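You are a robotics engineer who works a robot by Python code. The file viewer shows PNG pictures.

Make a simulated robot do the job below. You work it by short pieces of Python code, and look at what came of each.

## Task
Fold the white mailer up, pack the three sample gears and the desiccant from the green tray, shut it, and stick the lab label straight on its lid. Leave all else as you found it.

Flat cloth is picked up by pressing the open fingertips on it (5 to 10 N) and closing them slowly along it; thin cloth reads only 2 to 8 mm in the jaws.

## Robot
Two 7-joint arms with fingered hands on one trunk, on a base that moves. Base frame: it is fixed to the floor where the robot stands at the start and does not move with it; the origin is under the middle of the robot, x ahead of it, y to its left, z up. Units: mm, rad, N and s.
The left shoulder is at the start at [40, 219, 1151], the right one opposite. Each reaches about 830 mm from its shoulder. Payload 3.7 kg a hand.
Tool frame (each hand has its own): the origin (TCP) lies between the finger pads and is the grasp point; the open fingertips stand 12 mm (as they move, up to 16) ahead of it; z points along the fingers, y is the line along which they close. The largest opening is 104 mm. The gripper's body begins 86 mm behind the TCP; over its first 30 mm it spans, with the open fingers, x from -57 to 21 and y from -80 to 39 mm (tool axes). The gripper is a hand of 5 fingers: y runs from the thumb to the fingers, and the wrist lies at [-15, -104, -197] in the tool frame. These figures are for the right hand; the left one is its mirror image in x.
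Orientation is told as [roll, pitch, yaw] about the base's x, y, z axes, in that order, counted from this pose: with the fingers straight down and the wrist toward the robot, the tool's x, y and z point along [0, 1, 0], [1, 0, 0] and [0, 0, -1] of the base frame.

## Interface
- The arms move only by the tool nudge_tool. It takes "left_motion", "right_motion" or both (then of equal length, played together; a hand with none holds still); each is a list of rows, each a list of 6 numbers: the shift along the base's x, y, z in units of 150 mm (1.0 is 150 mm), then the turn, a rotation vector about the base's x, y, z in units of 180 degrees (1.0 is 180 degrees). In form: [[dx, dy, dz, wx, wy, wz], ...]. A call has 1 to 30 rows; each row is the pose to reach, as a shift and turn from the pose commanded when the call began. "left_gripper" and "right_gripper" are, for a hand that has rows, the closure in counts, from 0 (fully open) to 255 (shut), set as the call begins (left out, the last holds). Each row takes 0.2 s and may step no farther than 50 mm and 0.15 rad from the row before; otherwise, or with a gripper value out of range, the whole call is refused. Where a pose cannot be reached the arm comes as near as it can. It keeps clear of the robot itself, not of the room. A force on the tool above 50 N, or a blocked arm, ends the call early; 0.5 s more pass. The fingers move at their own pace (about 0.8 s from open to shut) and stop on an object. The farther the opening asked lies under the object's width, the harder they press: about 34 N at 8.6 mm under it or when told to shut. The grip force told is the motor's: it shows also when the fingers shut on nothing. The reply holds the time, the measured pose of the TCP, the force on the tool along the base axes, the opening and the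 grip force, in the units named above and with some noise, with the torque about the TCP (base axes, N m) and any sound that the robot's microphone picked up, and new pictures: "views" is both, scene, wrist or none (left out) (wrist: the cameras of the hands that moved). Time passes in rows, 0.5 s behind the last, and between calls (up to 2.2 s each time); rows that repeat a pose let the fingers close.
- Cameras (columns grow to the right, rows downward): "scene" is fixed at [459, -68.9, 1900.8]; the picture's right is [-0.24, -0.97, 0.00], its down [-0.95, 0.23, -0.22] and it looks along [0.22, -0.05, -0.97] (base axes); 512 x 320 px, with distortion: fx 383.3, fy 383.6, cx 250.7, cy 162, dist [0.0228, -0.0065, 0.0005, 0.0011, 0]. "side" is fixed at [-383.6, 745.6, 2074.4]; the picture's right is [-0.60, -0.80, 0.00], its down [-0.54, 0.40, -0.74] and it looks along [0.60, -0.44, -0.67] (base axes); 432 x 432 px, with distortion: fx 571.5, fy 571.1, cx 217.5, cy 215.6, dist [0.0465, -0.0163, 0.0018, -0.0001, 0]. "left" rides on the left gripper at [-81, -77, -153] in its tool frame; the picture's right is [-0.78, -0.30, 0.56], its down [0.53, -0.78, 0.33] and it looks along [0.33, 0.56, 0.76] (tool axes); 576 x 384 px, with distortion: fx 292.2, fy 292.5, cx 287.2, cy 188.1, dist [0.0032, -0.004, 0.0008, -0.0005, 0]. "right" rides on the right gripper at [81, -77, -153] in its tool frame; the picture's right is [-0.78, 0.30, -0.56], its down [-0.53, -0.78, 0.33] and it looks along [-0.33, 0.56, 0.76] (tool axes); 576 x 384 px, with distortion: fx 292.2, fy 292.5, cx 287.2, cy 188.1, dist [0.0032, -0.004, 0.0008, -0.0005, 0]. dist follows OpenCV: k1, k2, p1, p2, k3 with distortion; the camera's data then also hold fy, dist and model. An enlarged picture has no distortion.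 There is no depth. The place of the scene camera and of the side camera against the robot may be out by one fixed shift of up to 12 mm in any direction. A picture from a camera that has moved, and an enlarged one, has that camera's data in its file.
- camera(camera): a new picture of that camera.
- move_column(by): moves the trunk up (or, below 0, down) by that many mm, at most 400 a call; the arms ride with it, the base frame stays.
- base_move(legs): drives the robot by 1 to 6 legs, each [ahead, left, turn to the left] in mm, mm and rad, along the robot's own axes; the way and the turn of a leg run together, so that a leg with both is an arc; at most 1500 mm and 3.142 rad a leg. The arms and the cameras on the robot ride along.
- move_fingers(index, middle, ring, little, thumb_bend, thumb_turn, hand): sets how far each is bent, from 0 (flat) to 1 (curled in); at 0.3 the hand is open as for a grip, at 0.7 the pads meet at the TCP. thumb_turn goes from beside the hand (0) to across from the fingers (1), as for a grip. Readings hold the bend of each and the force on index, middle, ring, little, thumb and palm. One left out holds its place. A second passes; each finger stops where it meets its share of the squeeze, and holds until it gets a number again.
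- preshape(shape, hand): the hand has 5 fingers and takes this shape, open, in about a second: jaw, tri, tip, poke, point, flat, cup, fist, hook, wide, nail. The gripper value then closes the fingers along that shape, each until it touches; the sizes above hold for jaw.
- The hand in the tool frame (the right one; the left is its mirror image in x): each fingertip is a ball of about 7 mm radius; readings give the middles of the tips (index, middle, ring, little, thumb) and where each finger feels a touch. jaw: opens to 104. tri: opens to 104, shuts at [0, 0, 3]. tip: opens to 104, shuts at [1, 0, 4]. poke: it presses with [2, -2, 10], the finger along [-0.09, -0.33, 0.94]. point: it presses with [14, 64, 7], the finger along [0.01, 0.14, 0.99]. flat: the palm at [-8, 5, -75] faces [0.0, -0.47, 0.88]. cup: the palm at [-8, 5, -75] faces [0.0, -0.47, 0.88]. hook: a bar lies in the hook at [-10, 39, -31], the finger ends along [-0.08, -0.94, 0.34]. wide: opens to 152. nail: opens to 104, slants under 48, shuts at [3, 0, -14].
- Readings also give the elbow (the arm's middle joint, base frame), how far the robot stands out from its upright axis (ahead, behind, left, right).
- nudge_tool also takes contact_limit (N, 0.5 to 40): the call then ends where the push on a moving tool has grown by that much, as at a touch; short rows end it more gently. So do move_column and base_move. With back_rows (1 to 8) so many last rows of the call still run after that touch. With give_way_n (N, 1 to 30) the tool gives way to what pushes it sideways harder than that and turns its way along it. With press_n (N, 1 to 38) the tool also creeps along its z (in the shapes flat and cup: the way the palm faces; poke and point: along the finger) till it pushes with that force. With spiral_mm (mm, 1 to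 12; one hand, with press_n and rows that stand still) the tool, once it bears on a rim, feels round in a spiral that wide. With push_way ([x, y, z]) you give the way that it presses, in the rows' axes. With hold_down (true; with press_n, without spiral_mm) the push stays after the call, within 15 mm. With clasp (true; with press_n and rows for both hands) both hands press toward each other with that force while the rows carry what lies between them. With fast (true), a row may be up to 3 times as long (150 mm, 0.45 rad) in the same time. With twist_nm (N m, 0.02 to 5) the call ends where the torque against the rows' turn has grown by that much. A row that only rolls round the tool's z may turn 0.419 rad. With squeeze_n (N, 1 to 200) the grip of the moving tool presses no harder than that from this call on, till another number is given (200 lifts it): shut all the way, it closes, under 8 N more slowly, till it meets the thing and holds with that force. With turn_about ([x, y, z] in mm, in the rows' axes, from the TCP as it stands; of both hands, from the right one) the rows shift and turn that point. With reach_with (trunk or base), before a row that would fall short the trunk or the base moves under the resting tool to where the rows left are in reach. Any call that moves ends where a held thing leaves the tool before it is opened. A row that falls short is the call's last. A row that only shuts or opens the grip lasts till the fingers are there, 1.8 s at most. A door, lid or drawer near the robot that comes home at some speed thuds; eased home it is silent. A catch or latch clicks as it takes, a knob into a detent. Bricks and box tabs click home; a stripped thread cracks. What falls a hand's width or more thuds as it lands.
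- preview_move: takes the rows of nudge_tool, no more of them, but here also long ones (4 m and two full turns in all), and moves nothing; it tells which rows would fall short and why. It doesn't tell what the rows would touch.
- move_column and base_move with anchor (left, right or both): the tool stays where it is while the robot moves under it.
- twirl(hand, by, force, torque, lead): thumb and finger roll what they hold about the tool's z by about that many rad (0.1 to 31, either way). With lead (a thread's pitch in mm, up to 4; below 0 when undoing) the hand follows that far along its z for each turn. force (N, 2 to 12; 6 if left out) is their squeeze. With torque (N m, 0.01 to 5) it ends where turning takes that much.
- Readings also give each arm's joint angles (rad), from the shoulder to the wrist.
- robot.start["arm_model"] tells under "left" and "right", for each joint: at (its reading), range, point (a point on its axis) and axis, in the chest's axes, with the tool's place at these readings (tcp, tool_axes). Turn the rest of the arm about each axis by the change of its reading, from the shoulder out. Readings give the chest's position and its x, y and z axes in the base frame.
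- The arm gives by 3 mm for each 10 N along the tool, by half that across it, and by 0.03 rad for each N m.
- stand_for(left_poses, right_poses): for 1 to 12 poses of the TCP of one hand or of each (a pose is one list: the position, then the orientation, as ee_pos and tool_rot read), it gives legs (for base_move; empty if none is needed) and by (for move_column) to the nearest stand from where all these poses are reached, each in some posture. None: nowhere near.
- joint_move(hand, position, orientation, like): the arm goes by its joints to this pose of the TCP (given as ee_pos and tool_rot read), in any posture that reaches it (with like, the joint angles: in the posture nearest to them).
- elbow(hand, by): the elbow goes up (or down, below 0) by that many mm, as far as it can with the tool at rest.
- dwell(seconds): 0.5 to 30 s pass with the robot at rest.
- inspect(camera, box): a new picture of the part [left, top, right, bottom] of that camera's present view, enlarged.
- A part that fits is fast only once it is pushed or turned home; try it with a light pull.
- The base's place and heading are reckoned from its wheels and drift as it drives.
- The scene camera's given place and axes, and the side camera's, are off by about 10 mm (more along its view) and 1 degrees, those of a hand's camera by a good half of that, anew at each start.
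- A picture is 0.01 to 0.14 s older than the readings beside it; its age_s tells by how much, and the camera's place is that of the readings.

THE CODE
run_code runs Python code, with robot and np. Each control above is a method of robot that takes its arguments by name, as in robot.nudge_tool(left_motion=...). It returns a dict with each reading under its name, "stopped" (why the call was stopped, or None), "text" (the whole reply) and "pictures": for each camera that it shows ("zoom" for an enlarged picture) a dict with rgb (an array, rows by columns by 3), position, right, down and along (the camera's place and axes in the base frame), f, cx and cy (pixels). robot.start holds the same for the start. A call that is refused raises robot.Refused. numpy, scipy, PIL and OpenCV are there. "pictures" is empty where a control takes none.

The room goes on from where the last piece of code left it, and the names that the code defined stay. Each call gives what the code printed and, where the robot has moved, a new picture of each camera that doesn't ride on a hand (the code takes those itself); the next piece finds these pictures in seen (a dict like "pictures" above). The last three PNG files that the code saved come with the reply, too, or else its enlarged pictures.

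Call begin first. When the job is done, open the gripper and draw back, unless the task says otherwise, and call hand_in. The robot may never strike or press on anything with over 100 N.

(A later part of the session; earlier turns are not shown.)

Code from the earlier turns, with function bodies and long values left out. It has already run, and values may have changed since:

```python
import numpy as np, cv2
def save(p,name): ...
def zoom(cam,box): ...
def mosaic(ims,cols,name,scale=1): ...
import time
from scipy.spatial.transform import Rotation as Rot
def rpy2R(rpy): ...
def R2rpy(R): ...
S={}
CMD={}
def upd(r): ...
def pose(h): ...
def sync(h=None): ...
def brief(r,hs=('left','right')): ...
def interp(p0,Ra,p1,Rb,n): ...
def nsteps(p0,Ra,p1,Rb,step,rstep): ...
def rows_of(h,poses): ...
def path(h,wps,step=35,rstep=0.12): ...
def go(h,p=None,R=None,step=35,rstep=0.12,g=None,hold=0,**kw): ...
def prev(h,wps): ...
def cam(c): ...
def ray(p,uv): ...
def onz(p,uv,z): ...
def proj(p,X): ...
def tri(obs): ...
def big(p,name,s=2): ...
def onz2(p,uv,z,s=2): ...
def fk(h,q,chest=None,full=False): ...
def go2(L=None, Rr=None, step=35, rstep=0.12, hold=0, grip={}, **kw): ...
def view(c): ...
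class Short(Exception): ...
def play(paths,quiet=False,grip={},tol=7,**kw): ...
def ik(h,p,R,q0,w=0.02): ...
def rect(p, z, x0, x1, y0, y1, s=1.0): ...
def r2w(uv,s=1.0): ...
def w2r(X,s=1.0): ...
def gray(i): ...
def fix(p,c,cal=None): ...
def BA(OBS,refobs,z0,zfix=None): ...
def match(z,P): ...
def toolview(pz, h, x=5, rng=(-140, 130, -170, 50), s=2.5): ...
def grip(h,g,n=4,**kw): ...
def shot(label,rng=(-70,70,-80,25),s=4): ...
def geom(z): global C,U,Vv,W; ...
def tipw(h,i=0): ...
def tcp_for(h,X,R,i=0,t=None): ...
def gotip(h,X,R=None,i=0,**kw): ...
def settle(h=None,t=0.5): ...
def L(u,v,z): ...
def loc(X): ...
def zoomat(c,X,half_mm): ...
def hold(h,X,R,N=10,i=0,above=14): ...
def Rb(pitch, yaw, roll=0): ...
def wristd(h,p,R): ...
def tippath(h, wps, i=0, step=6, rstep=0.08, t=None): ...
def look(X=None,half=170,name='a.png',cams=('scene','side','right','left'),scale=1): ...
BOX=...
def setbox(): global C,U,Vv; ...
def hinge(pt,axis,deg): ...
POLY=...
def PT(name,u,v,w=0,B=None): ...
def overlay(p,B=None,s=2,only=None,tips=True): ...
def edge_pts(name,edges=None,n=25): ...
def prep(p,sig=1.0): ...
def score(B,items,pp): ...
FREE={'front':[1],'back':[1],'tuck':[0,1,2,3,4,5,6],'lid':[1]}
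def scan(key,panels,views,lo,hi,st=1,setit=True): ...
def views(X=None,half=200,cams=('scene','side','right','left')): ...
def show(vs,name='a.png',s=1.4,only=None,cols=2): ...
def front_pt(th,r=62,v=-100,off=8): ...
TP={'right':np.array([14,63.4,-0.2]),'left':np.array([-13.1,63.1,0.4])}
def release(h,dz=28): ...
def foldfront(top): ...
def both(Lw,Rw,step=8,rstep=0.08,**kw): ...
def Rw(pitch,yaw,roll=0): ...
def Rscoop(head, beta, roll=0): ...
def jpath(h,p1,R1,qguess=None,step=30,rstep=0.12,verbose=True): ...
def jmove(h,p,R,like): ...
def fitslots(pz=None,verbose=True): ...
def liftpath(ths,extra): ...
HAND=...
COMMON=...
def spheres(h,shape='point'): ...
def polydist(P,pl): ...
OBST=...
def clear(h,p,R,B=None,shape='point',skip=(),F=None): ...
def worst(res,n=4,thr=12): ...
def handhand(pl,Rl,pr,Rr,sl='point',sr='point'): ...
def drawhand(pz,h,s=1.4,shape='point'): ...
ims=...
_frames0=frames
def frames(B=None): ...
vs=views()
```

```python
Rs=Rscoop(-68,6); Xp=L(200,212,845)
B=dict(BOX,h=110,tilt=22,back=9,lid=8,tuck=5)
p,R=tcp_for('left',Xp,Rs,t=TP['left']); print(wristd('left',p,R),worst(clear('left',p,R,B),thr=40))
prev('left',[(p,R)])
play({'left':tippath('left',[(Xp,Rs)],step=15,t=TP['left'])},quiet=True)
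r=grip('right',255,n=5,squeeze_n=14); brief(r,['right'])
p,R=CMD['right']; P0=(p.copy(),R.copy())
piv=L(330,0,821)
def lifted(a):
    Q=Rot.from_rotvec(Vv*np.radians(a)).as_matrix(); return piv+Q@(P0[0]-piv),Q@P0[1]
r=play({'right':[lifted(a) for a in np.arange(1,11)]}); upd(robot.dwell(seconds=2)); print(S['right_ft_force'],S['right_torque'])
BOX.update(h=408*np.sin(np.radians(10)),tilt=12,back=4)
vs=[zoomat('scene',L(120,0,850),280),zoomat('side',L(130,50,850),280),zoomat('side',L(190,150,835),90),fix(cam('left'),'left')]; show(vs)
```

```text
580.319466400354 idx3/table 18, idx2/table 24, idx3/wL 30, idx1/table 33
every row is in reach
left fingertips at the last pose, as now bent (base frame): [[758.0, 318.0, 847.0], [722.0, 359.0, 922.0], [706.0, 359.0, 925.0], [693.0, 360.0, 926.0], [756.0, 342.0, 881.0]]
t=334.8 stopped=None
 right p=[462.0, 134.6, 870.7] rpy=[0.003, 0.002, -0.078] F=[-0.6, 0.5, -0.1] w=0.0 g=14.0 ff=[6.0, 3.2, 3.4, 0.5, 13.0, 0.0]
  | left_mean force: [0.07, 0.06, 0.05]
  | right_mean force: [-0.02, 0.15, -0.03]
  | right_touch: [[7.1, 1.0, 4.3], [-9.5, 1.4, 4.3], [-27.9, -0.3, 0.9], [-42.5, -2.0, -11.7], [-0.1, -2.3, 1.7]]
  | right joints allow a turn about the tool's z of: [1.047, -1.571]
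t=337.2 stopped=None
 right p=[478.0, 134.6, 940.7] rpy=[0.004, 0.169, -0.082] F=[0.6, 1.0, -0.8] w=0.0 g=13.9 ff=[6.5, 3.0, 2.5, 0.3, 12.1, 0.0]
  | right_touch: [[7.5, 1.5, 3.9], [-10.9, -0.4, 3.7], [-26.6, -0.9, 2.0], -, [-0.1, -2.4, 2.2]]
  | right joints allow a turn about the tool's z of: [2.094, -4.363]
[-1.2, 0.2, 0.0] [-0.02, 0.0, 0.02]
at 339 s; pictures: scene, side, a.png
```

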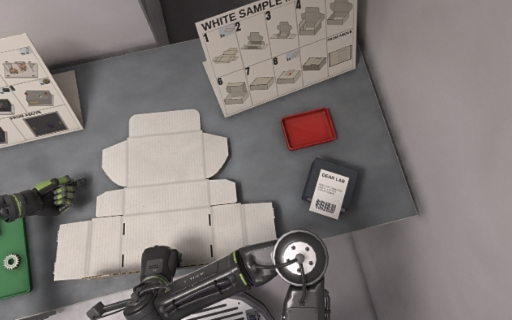

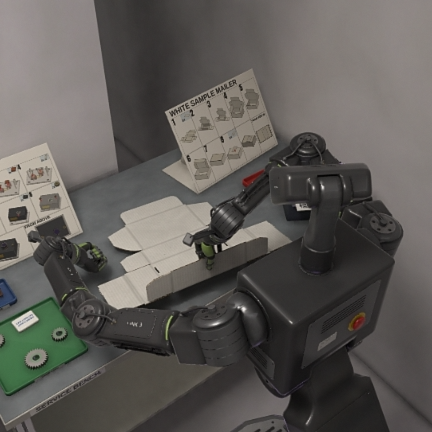

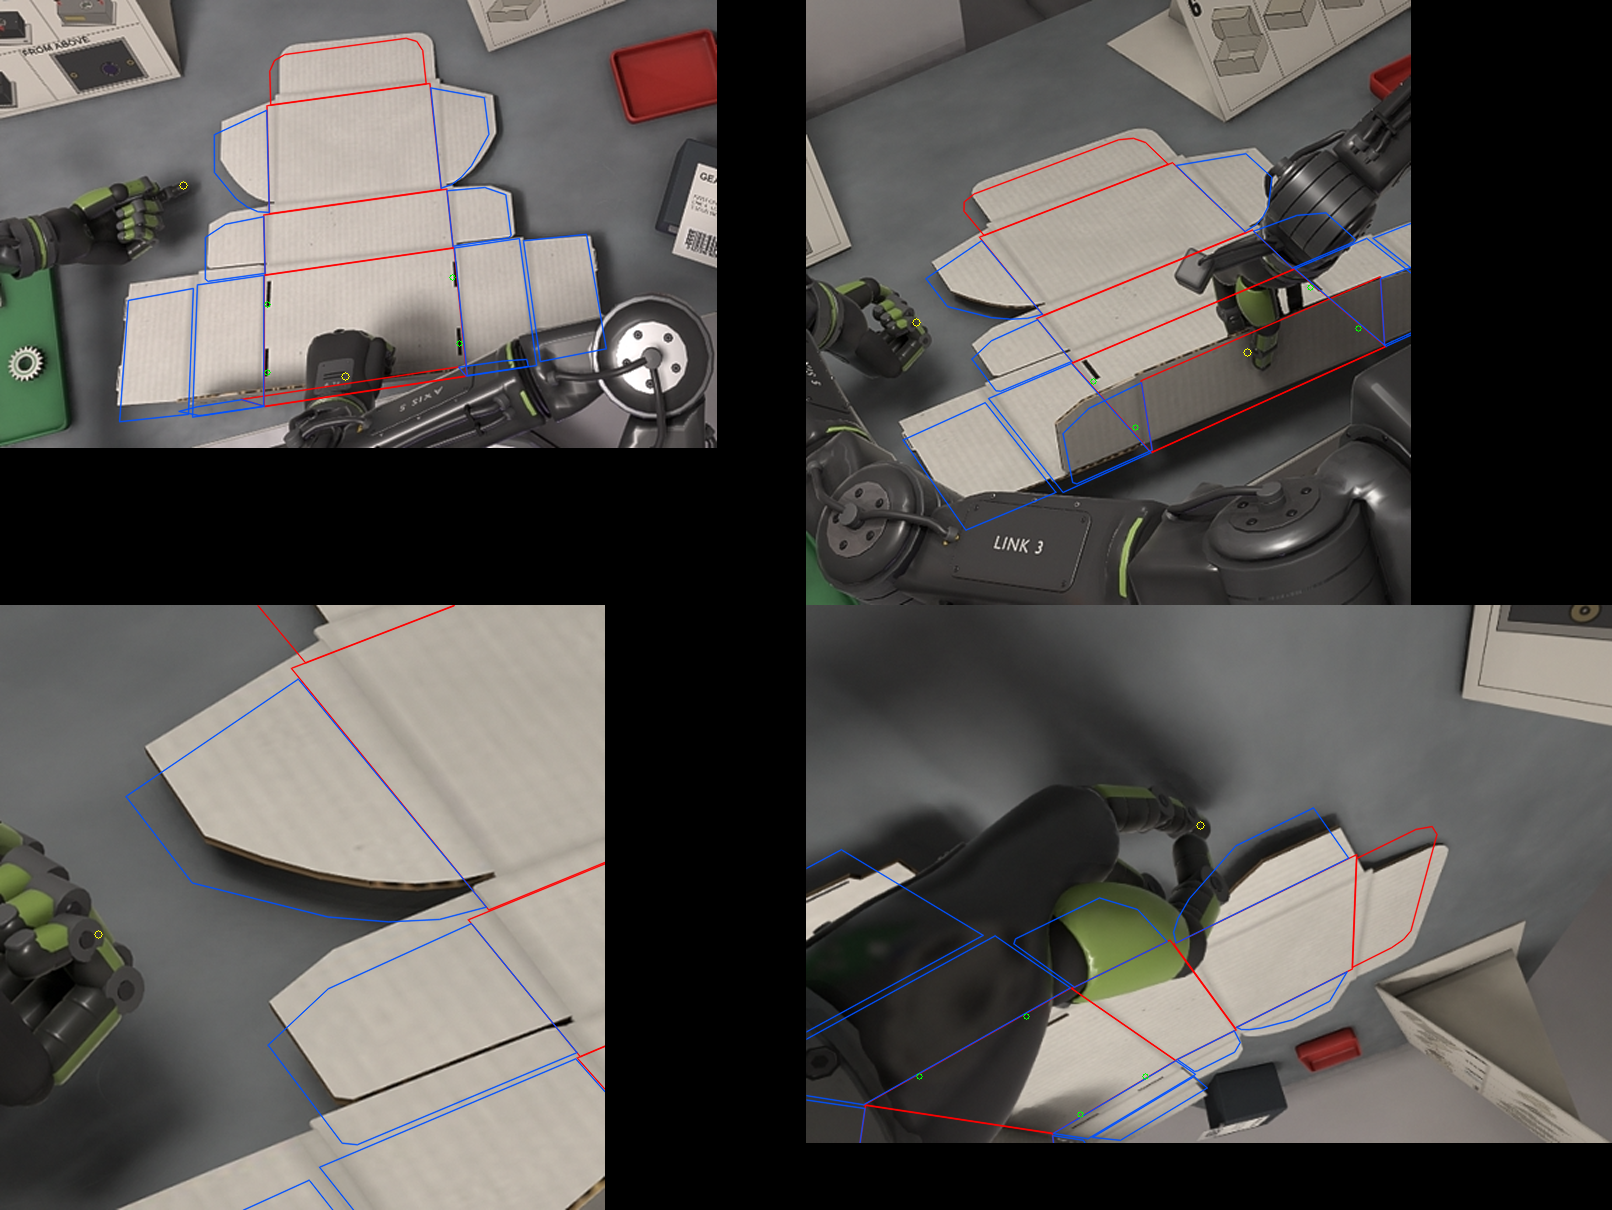

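```python
from scipy.optimize import minimize
def fit(keys,panels,vs,sigs=(5,2.5,1.2),scale=None,verbose=True,edges=None):
    items=[(n,edge_pts(n,(edges or {}).get(n,FREE.get(n)))) for n in panels]
    sc_=np.array([(scale or {}).get(k,{'x':4,'y':4,'h':4,'yaw':1}.get(k,2)) for k in keys],float)
    for sg in sigs:
        pp=[prep(v,sg) for v in vs]; x0=np.array([BOX[k] for k in keys],float)
        f=lambda z:-score(dict(BOX,**dict(zip(keys,x0+z*sc_))),items,pp)
        s=minimize(f,np.zeros(len(keys)),method='Nelder-Mead',options=dict(initial_simplex=np.vstack([np.zeros(len(keys)),np.eye(len(keys))*sg/3]),xatol=0.03,fatol=0.3,maxfev=120*len(keys)))
        BOX.update({k:float(v) for k,v in zip(keys,x0+s.x*sc_)})
    setbox()
    if verbose: print({k:round(BOX[k],1) for k in keys},'score %.0f'%-s.fun)
BOX.update(x=548,yaw=-6.5,h=74,tilt=12,back=3,lid=1,tuck=0)
t0=time.time(); fit(['x','y','yaw','h','tilt','back','lid','tuck'],['tuck','wL','wR','eBL','eBR','rL','rR','eFL'],vs[:2]); print(time.time()-t0)
for n,u,v in [('wL',200,160),('wL',170,137),('lid',156,108),('eBL',88,187),('eBL',136,187),('tuck',377,0),('rL',70,279)]: print(n,u,v,loc(PT(n,u,v)))
show(vs)
```

```text
{'x': 548.5, 'y': 123.1, 'yaw': -7.2, 'h': 71.0, 'tilt': 10.6, 'back': 0.4, 'lid': 3.2, 'tuck': -1.2} score 3676
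5.054409503936768
wL 200 160 [195.79 160.   844.18]
wL 170 137 [166.01 137.   847.85]
lid 156 108 [152.12 108.   849.55]
eBL 88 187 [ 85.19 187.   861.55]
eBL 136 187 [132.43 187.   853.06]
tuck 377 0 [371.26   0.   821.03]
rL 70 279 [ 67.48 279.   864.79]
at 339 s; pictures: a.png
```

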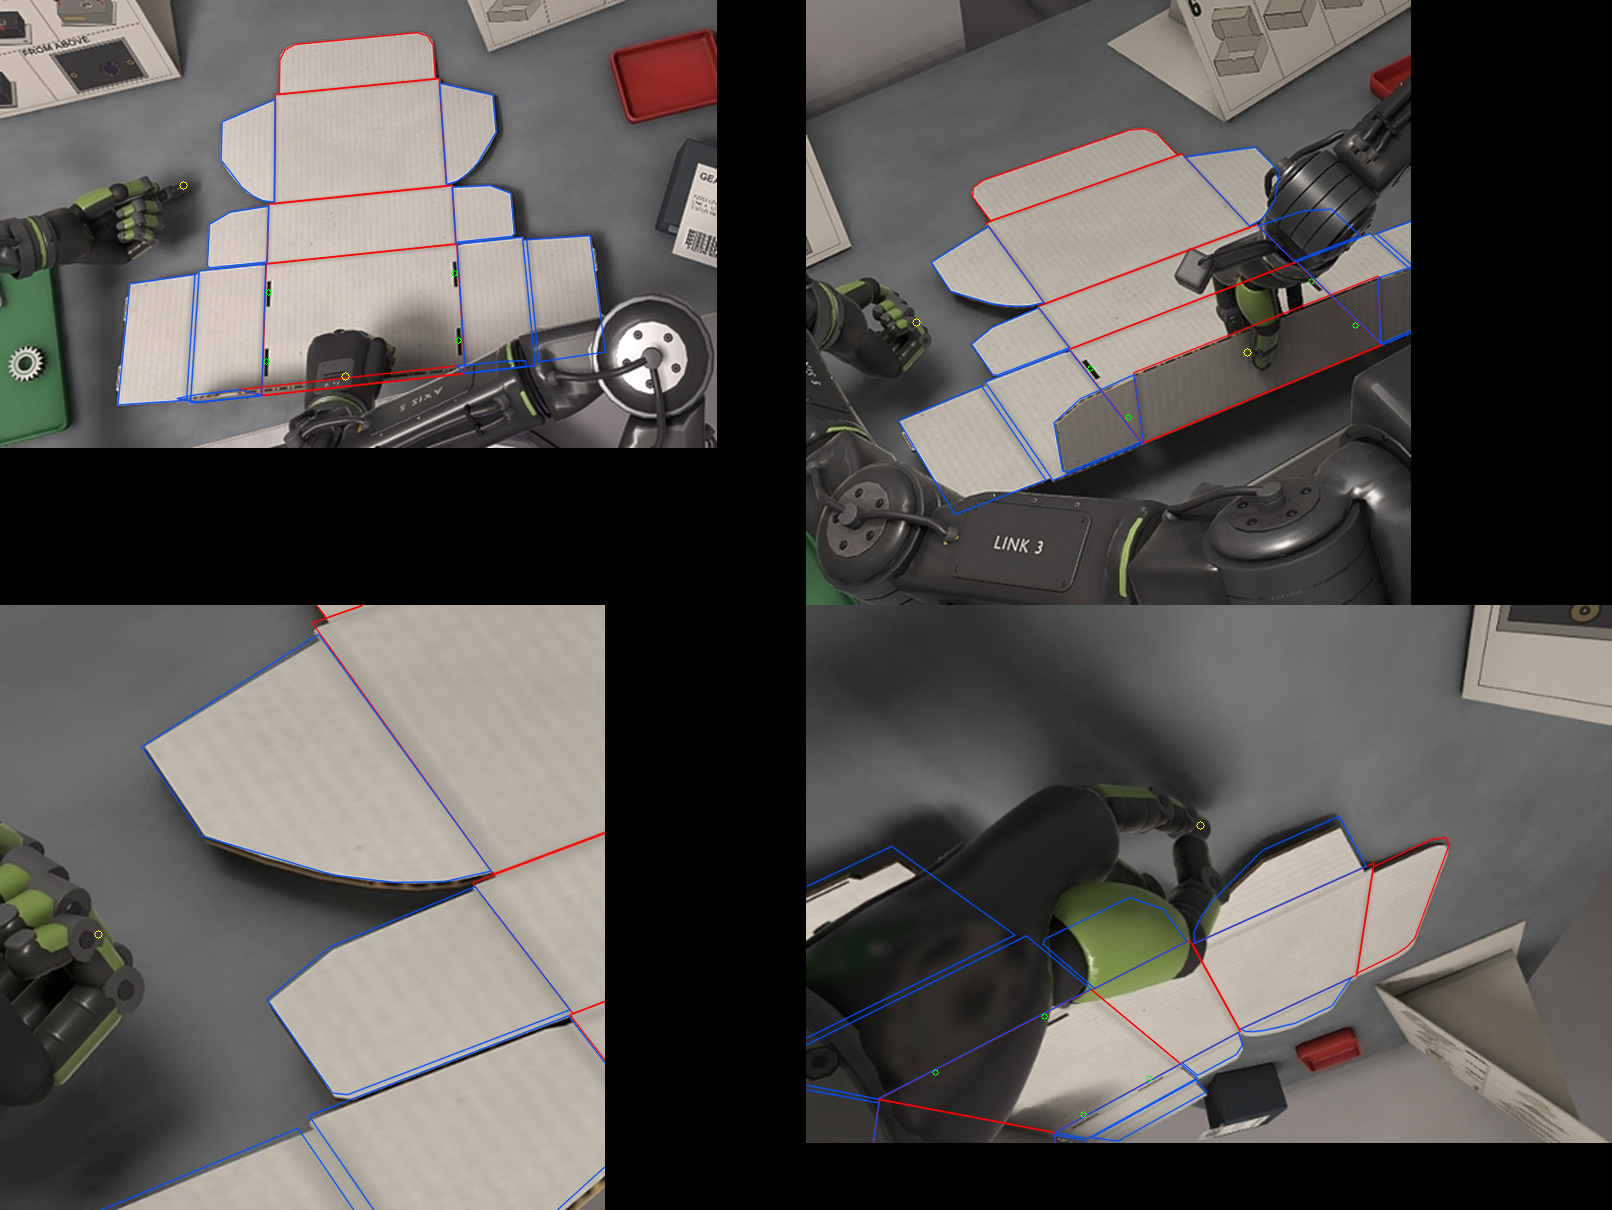

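```python
play({'left':tippath('left',[(L(185,250,848),None)],step=15,t=TP['left'])},quiet=True)
p,R=CMD['right']; Q=Rot.from_euler('z',7.5,degrees=True).as_matrix()
play({'right':interp(p,R,p+[-3,-8,0],Q@R,8)},quiet=True); upd(robot.dwell(seconds=1))
BOX.update(x=546,y=125,yaw=0); setbox()
vs=[zoomat('scene',L(120,0,850),280),zoomat('side',L(130,50,850),280),zoomat('side',L(190,150,835),90),fix(cam('left'),'left')]
fit(['x','y','yaw','h','tilt','back','lid'],['tuck','wL','wR','eBL','eBR','rL','rR','eFL'],vs[:2]); show(vs)
for head,beta,u in [(-75,4,155),(-80,4,155),(-85,4,155),(-75,-4,160),(-70,0,168)]:
    R=Rscoop(head,beta); dd=R[:,2].copy(); dd[2]=0; dd/=np.linalg.norm(dd); print(head,beta,u)
    for back in (90,60,30,0):
        p,_=tcp_for('left',L(u,94,830)-dd*back,R,t=TP['left']); print('   ',back,round(wristd('left',p,R)),worst(clear('left',p,R),5))
```

```text
{'x': 546.8, 'y': 116.1, 'yaw': -6.3, 'h': 69.6, 'tilt': 10.4, 'back': -0.2, 'lid': 3.9} score 3656
-75 4 155
    90 548 rng1/rL 1, p2/rL 2, idx3/table 3, p3/rL 6, lit1/rL 7
    60 547 idx1/eBL -4, idx2/eBL -2, idx3/table 3, rng1/rL 5, th3/eBL 5
    30 548 idx1/eBL -9, idx2/eBL -3, idx3/table 3, p2/eBL 4, rng1/eBL 4
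    0 550 idx1/eBL -9, idx2/eBL -5, idx2/back 0, idx2/wL 2, idx2/lid 3
-80 4 155
    90 571 idx3/table 3, idx2/table 9, p3/rL 9, idx2/eBL 10, lit1/rL 10
    60 567 idx1/eBL -2, idx2/eBL -0, idx3/table 3, idx3/eBL 6, th3/eBL 7
    30 566 idx1/eBL -10, idx2/eBL -4, idx3/table 3, idx3/eBL 5, rng1/eBL 6
    0 565 idx1/eBL -9, idx2/eBL -5, idx2/back 0, idx2/wL 0, idx1/wL 2
-85 4 155
    90 594 idx3/table 3, idx2/table 9
    60 588 idx3/table 3, idx1/eBL 5, idx2/eBL 5, idx3/eBL 6, idx2/table 9
    30 584 idx1/eBL -6, idx2/eBL -4, idx3/table 3, idx3/eBL 6, idx2/wL 8
    0 581 idx1/eBL -6, idx2/eBL -4, idx2/wL -1, idx1/wL -1, idx2/back 0
-75 -4 160
    90 563 p3/rL -5, lit1/rL -4, rng1/rL -2, p2/rL -1, idx3/table 3
    60 561 p3/rL -4, lit1/rL -2, mid1/eBL 2, idx1/eBL 2, rng1/eBL 2
    30 561 idx1/eBL -9, rng1/eBL -5, mid1/eBL -4, p3/sL -3, p3/rL -2
    0 562 idx1/eBL -9, p2/eBL -8, rng1/eBL -6, mid1/eBL -5, p3/eBL -1
-70 0 168
    90 541 rng1/rL -5, p2/rL -4, p3/rL -0, lit1/rL 1, idx3/table 3
    60 542 idx1/eBL -3, idx2/eBL 0, p3/rL 2, rng1/rL 2, idx3/table 3
    30 545 idx1/eBL -9, idx2/eBL -2, p2/eBL -1, rng1/eBL -1, mid1/eBL 0
    0 549 idx1/eBL -7, idx1/wL -3, idx2/wL -2, p2/eBL -2, idx2/eBL 0
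at 344 s; pictures: scene, side, a.png
```

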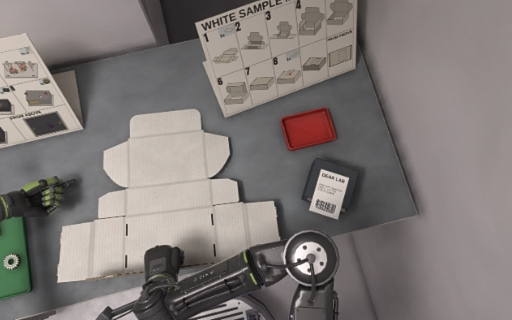

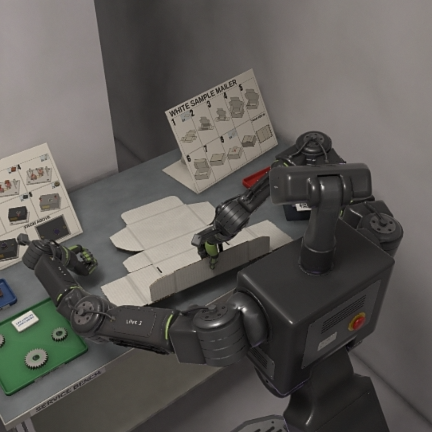

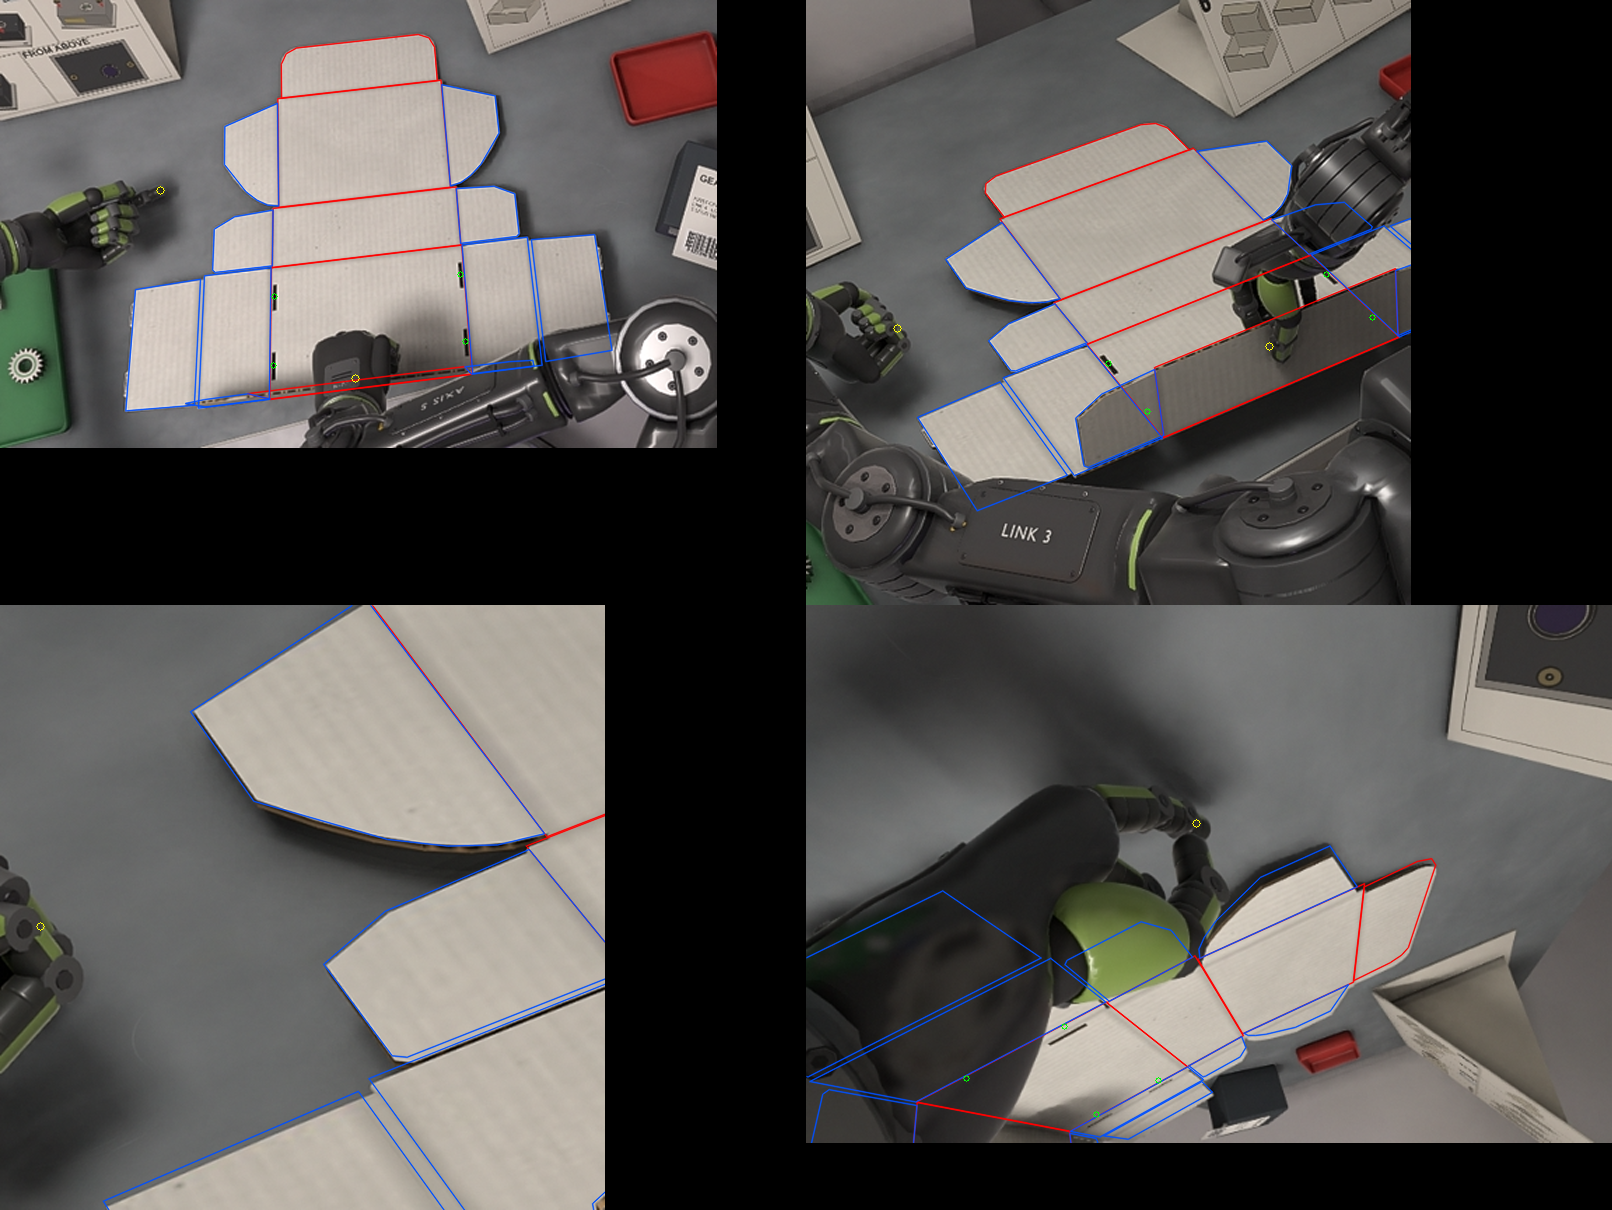

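```python
F=frames(); best=[]
for head in (-76,-80,-84,-88):
  for beta in (-3,0,4):
    for u in (156,159,162,165):
        R=Rscoop(head,beta); dd=R[:,2].copy(); dd[2]=0; dd/=np.linalg.norm(dd); m=99;w=0
        for back in (90,70,50,30,15,0):
            p,_=tcp_for('left',L(u,100,830)-dd*back,R,t=TP['left']); res=clear('left',p,R,F=F); m=min(m,min(v for k,v in res.items() if k[1]!='table')); w=max(w,wristd('left',p,R))
        best.append((round(m,1),head,beta,u,round(w)))
print(sorted(best,reverse=True)[:14])
```

```text
[(np.float64(-1.2), -88, 0, 159, 620), (np.float64(-1.6), -84, 0, 162, 604), (np.float64(-2.5), -80, 0, 165, 587), (np.float64(-2.6), -88, -3, 162, 628), (np.float64(-2.9), -88, 4, 159, 613), (np.float64(-2.9), -88, 4, 156, 610), (np.float64(-2.9), -88, 0, 156, 617), (np.float64(-3.1), -88, -3, 159, 626), (np.float64(-3.3), -84, -3, 165, 612), (np.float64(-3.3), -88, -3, 165, 631), (np.float64(-3.4), -88, 0, 162, 623), (np.float64(-3.5), -84, 4, 162, 597), (np.float64(-3.7), -84, 4, 159, 595), (np.float64(-3.7), -84, 0, 165, 607)]
at 344 s; pictures: none, as the robot has not moved
```

```python
Rs=Rscoop(-80,0); dd=Rs[:,2].copy(); dd[2]=0; dd/=np.linalg.norm(dd); Xin=L(164,100,829.5)
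prev('left',[tcp_for('left',X,Rs,t=TP['left']) for X in (Xin-dd*110+[0,0,10],Xin-dd*80,Xin)])
play({'left':tippath('left',[(Xin-dd*110+[0,0,10],Rs)],step=12,t=TP['left'])},quiet=True); settle('left')
play({'left':tippath('left',[(Xin-dd*80,Rs)],step=8,t=TP['left'])},quiet=True); settle('left'); print(loc(tipw('left')))
r=play({'left':tippath('left',[(Xin,Rs)],step=5,t=TP['left'])},contact_limit=3); print(loc(tipw('left')))
vs=[zoomat('scene',L(140,120,850),110),zoomat('side',L(130,50,850),280),zoomat('side',L(170,130,835),90),zoomat('left',tipw('left'),70)]; show(vs)
```

```text
every row is in reach
left fingertips at the last pose, as now bent (base frame): [[720.0, 197.0, 831.0], [694.0, 252.0, 900.0], [679.0, 256.0, 904.0], [666.0, 260.0, 904.0], [724.0, 224.0, 863.0]]
[151.29 177.91 831.51]
t=351.0 stopped=None
 left p=[707.4, 198.2, 892.5] rpy=[-2.215, 1.57, -0.579] F=[0.3, 0.5, 0.6] w=96.1 g=0.1 ff=[0.3, 0.0, 0.0, 0.0, 0.1, 0.0]
  | right_touch: [[7.4, 2.5, 4.4], [-9.9, -1.0, 3.8], [-26.7, -2.9, -0.3], -, [-0.1, -1.5, 2.2]]
  | left joints allow a turn about the tool's z of: [1.396, -0.175]
[165.04 101.4  830.41]
at 351 s; pictures: scene, side, a.png
```

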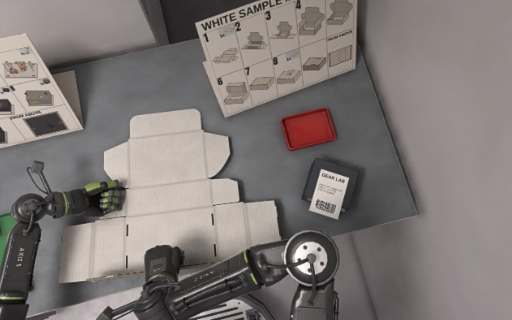

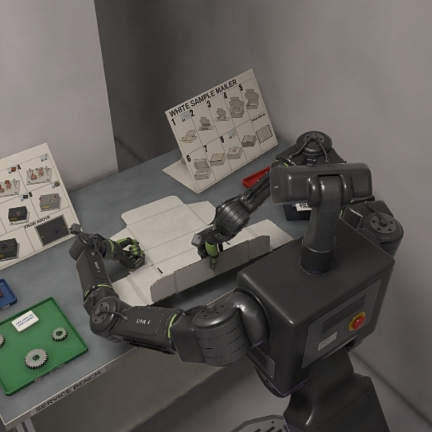

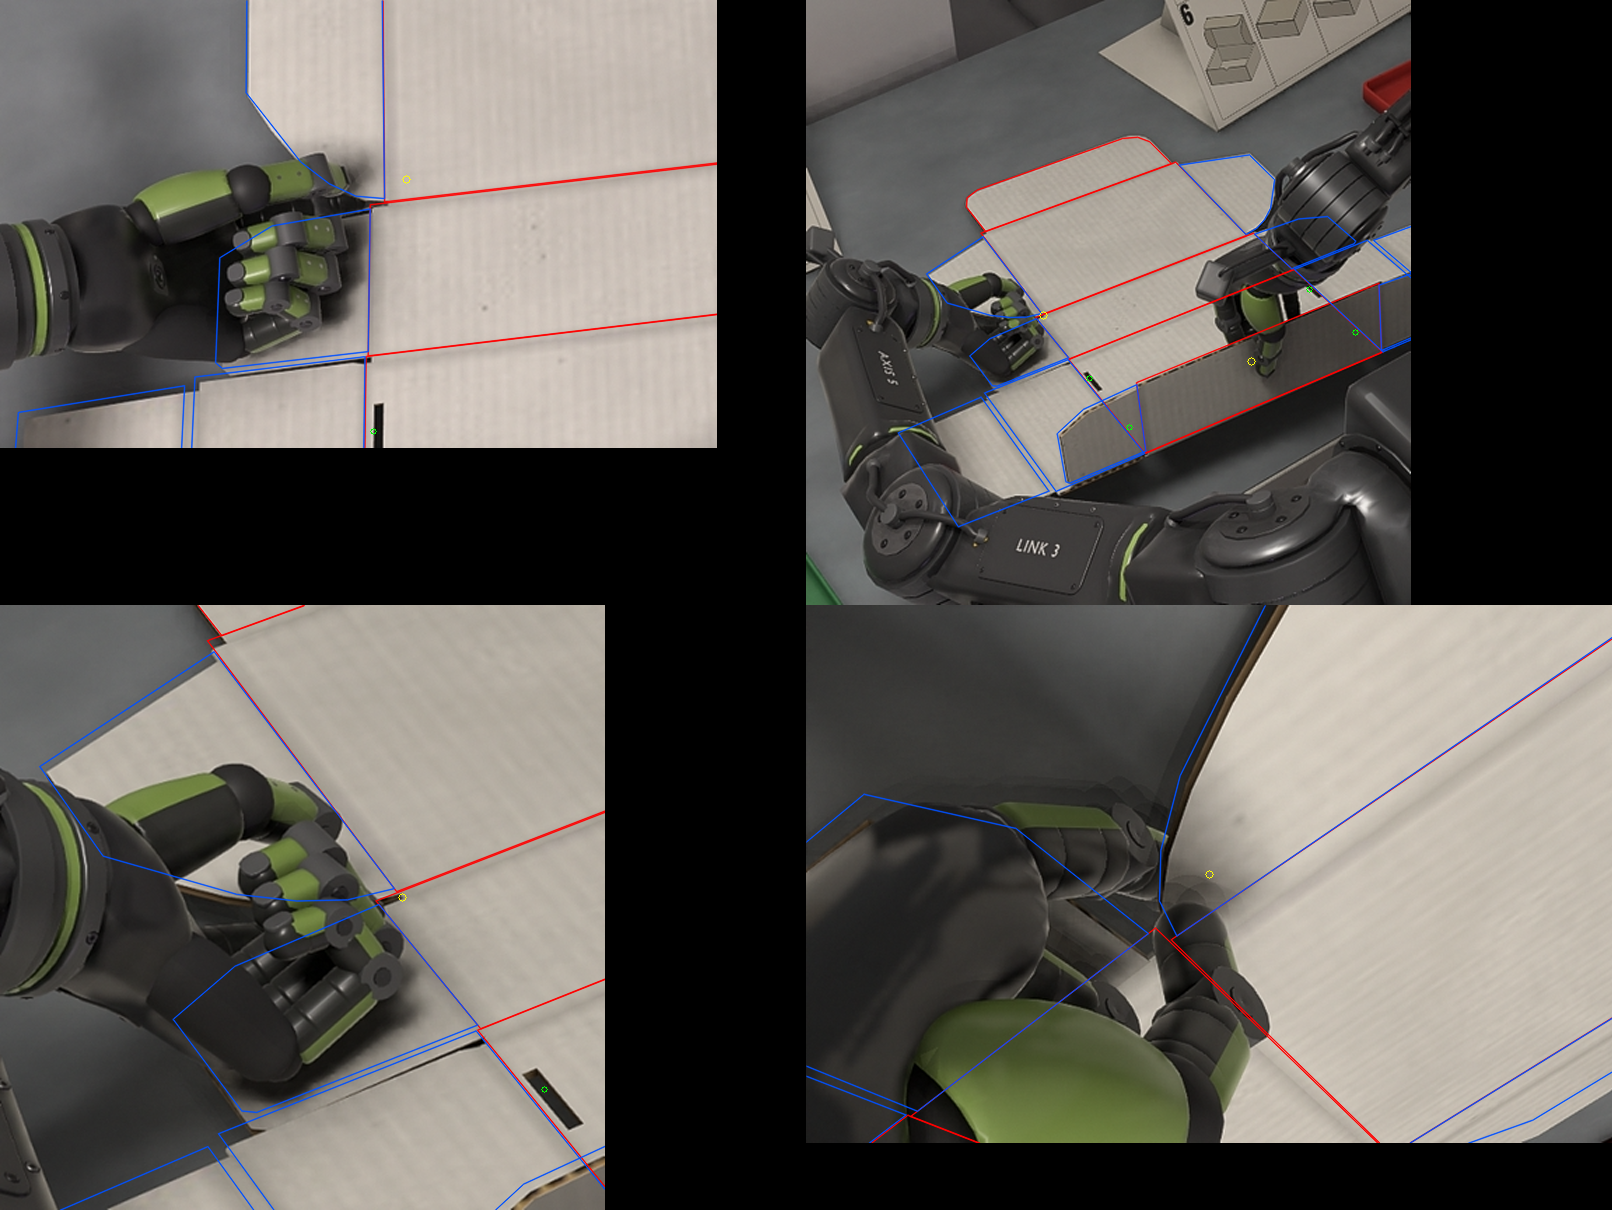

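```python
p,R=CMD['right']; print(loc(p))
tgt=L(-77.8-7,loc(p)[1],871.5); Rt=Rb(-5,3)
play({'right':interp(p,R,tgt,Rt,12)}); 
grip('right',130,n=3,squeeze_n=200)
go('right',CMD['right'][0]+[0,0,75],Rb(0,3),step=20,quiet=True)
upd(robot.preshape(shape='point',hand='right')); settle('right')
BOX.update(h=0,tilt=-6,back=0,lid=0)
vs=[zoomat('scene',L(120,0,850),280),zoomat('side',L(130,50,850),280),zoomat('side',L(170,130,835),90),fix(cam('right'),'right')]
fit(['x','y','yaw','tilt','back','lid'],['tuck','wL','wR','eBR','rL','rR','eFL'],vs[:2]); show(vs)
```

```text
[-73.51   1.12 941.15]
t=353.9 stopped=None
 right p=[464.0, 127.1, 871.9] rpy=[0.001, -0.085, -0.057] F=[-1.1, 1.9, 1.6] w=0.0 g=14.5 ff=[5.6, 2.2, 4.7, 0.6, 13.5, 0.0]
  | left_touch: [[-4.1, 48.3, -51.7], -, -, -, -]
  | right_touch: [[6.6, 1.5, 2.1], [-10.8, -0.2, 4.0], [-25.6, -0.8, 0.2], [-42.7, -2.6, -12.7], [0.2, -3.1, 3.3]]
  | right joints allow a turn about the tool's z of: [1.047, -4.712]
{'x': 542.4, 'y': 114.0, 'yaw': -6.5, 'tilt': -1.7, 'back': 0.1, 'lid': 1.8} score 2031
at 359 s; pictures: scene, side, a.png
```

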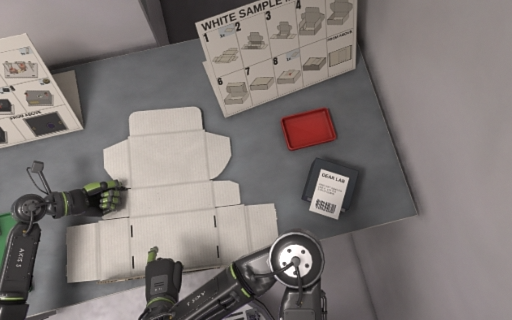

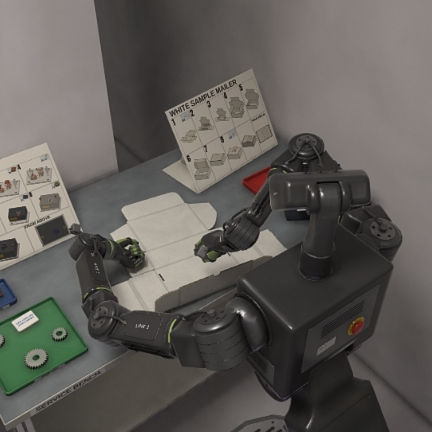

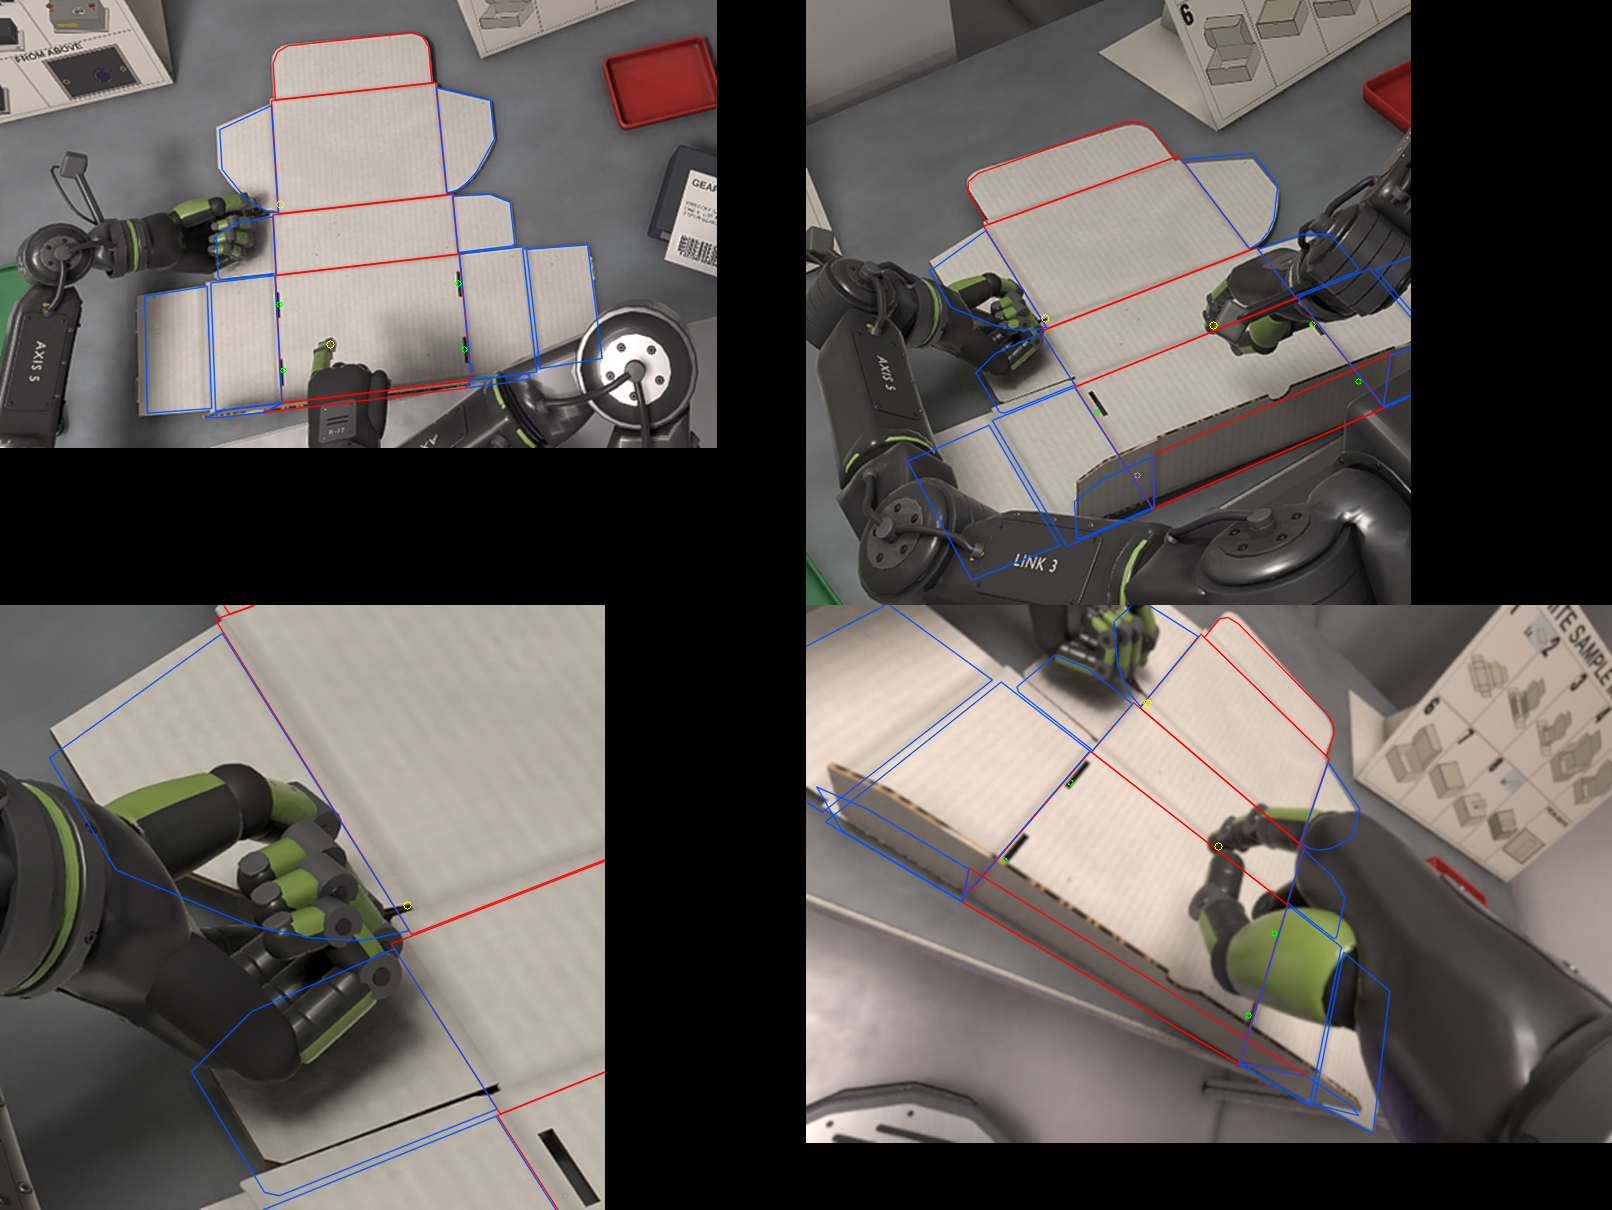

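```python
BOX.update(h=0,tilt=0,back=18,lid=0,tuck=0,front=87)
Fs=[frames(dict(BOX,back=a)) for a in (100,112,122)]
best=[]
for u in (-45,-30,-15):
  for v in (-80,-40,0):
    for yw in (20,40,60,75,90):
      for pit in (0,15,30):
        R=Rb(pit,yw); p,_=tcp_for('right',L(u,v,828.5),R,t=TP['right'])
        m=[min(x for k,x in clear('right',p,R,F=F,skip=[('idx3','base'),('idx3','table'),('idx2','base'),('idx2','table')]).items()) for F in Fs]
        best.append((round(m[2],1),round(m[1],1),round(m[0],1),u,v,yw,pit))
for b in sorted(best,reverse=True)[:10]: print([float(x) for x in b])
for b in sorted(best,key=lambda b:-b[1])[:10]: print([float(x) for x in b])
```

```text
[1.3, 1.3, 1.3, -45.0, -80.0, 75.0, 0.0]
[-4.6, -4.6, -4.6, -45.0, -80.0, 60.0, 15.0]
[-4.7, -4.7, -4.7, -30.0, 0.0, 60.0, 0.0]
[-4.7, -4.7, -4.7, -30.0, -40.0, 60.0, 0.0]
[-4.7, -4.7, -4.7, -30.0, -80.0, 60.0, 0.0]
[-6.1, 1.3, 1.3, -15.0, -80.0, 40.0, 15.0]
[-7.0, 1.3, 1.3, -15.0, -40.0, 60.0, 0.0]
[-7.0, 1.3, 1.3, -15.0, -80.0, 60.0, 0.0]
[-7.1, -7.1, -7.1, -30.0, -80.0, 40.0, 15.0]
[-8.1, 1.3, 1.3, -15.0, 0.0, 60.0, 0.0]
[1.3, 1.3, 1.3, -45.0, -80.0, 75.0, 0.0]
[-22.9, 1.3, 1.3, -45.0, -80.0, 75.0, 15.0]
[-16.1, 1.3, 1.3, -45.0, -80.0, 90.0, 0.0]
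[-10.2, 1.3, 1.3, -45.0, -40.0, 75.0, 0.0]
[-31.6, 1.3, 1.3, -45.0, -40.0, 75.0, 15.0]
[-13.4, 1.3, 1.3, -45.0, 0.0, 75.0, 0.0]
[-16.3, 1.3, 1.3, -30.0, -80.0, 60.0, 15.0]
[-10.0, 1.3, 1.3, -30.0, -80.0, 75.0, 0.0]
[-24.2, 1.3, 1.3, -30.0, -40.0, 60.0, 15.0]
[-24.9, 1.3, 1.3, -30.0, -40.0, 75.0, 0.0]
at 359 s; pictures: none, as the robot has not moved
```

```python
Rhold=Rb(0,66); Xh=L(-25,-45,828.5); p,_=tcp_for('right',Xh,Rhold,t=TP['right'])
for a in (20,100,110): print(a,worst(clear('right',p,Rhold,dict(BOX,back=a)),6,20))
play({'right':tippath('right',[(L(-25,-45,945),Rhold),(L(-25,-45,875),Rhold)],step=25,rstep=0.12,t=TP['right'])},quiet=True); settle('right')
r=gotip('right',L(-25,-45,832),step=3,quiet=True)
r=gotip('right',L(-25,-45,818),step=2,contact_limit=5,quiet=True)
r=play({'right':[CMD['right']]*5},press_n=20,push_way=[0,0,-1],hold_down=True); print(loc(tipw('right')),S['left_ft_force'],S['left_finger forces'])
fitslots()
vs=[zoomat('scene',L(120,0,850),280),zoomat('side',L(130,50,850),280),zoomat('side',L(150,130,845),90),fix(cam('left'),'left')]
fit(['back','lid'],['tuck','wL','wR','eBR'],vs[:2]); scan('eBL',['eBL'],vs[:3],-20,40); scan('wL',['wL'],vs[:3],-20,40); show(vs); print(loc(tipw('left')))
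```

```text
20 idx3/base -0, idx3/table 1, th1/eFR 9, th1/front 12, idx2/base 12, idx2/table 14
100 idx3/base -0, idx3/table 1, th1/eFR 9, th1/front 12, idx2/base 12, idx2/table 14
110 idx3/base -0, idx3/table 1, th1/eFR 9, th1/front 12, idx2/base 12, idx2/table 14
t=370.2 stopped=None
 right p=[492.9, 10.1, 824.2] rpy=[0.003, -0.045, 1.04] F=[-2.8, -6.4, 19.5] w=0.1 g=0.0 ff=[19.3, 0.0, 0.0, 0.1, 0.0, 0.1]
  | left_mean force: [-0.16, 0.61, -2.99]
  | left_touch: [[-14.0, 53.2, -19.3], -, -, -, -]
  | right_mean force: [-1.28, -4.58, 13.79]
  | right_still pressing with: 20
  | right_touch: [[16.5, 65.7, 4.7], -, -, -, -]
  | right joints allow a turn about the tool's z of: [2.443, 0.0]
[-23.99 -44.97 827.32] [-0.8, 1.5, -4.4] [3.5, 0.0, 0.0, 0.0, 0.0, 0.0]
slots 3 [542.18 110.5 ] -6.7028039917301445 res 0.45717016377858805
{'back': 12.1, 'lid': -1.7} score 1999
eBL = -1.0 score 360 median 193
wL = 6.0 score 488 median 275
[166.61 107.17 829.4 ]
at 370 s; pictures: scene, side, a.png
```

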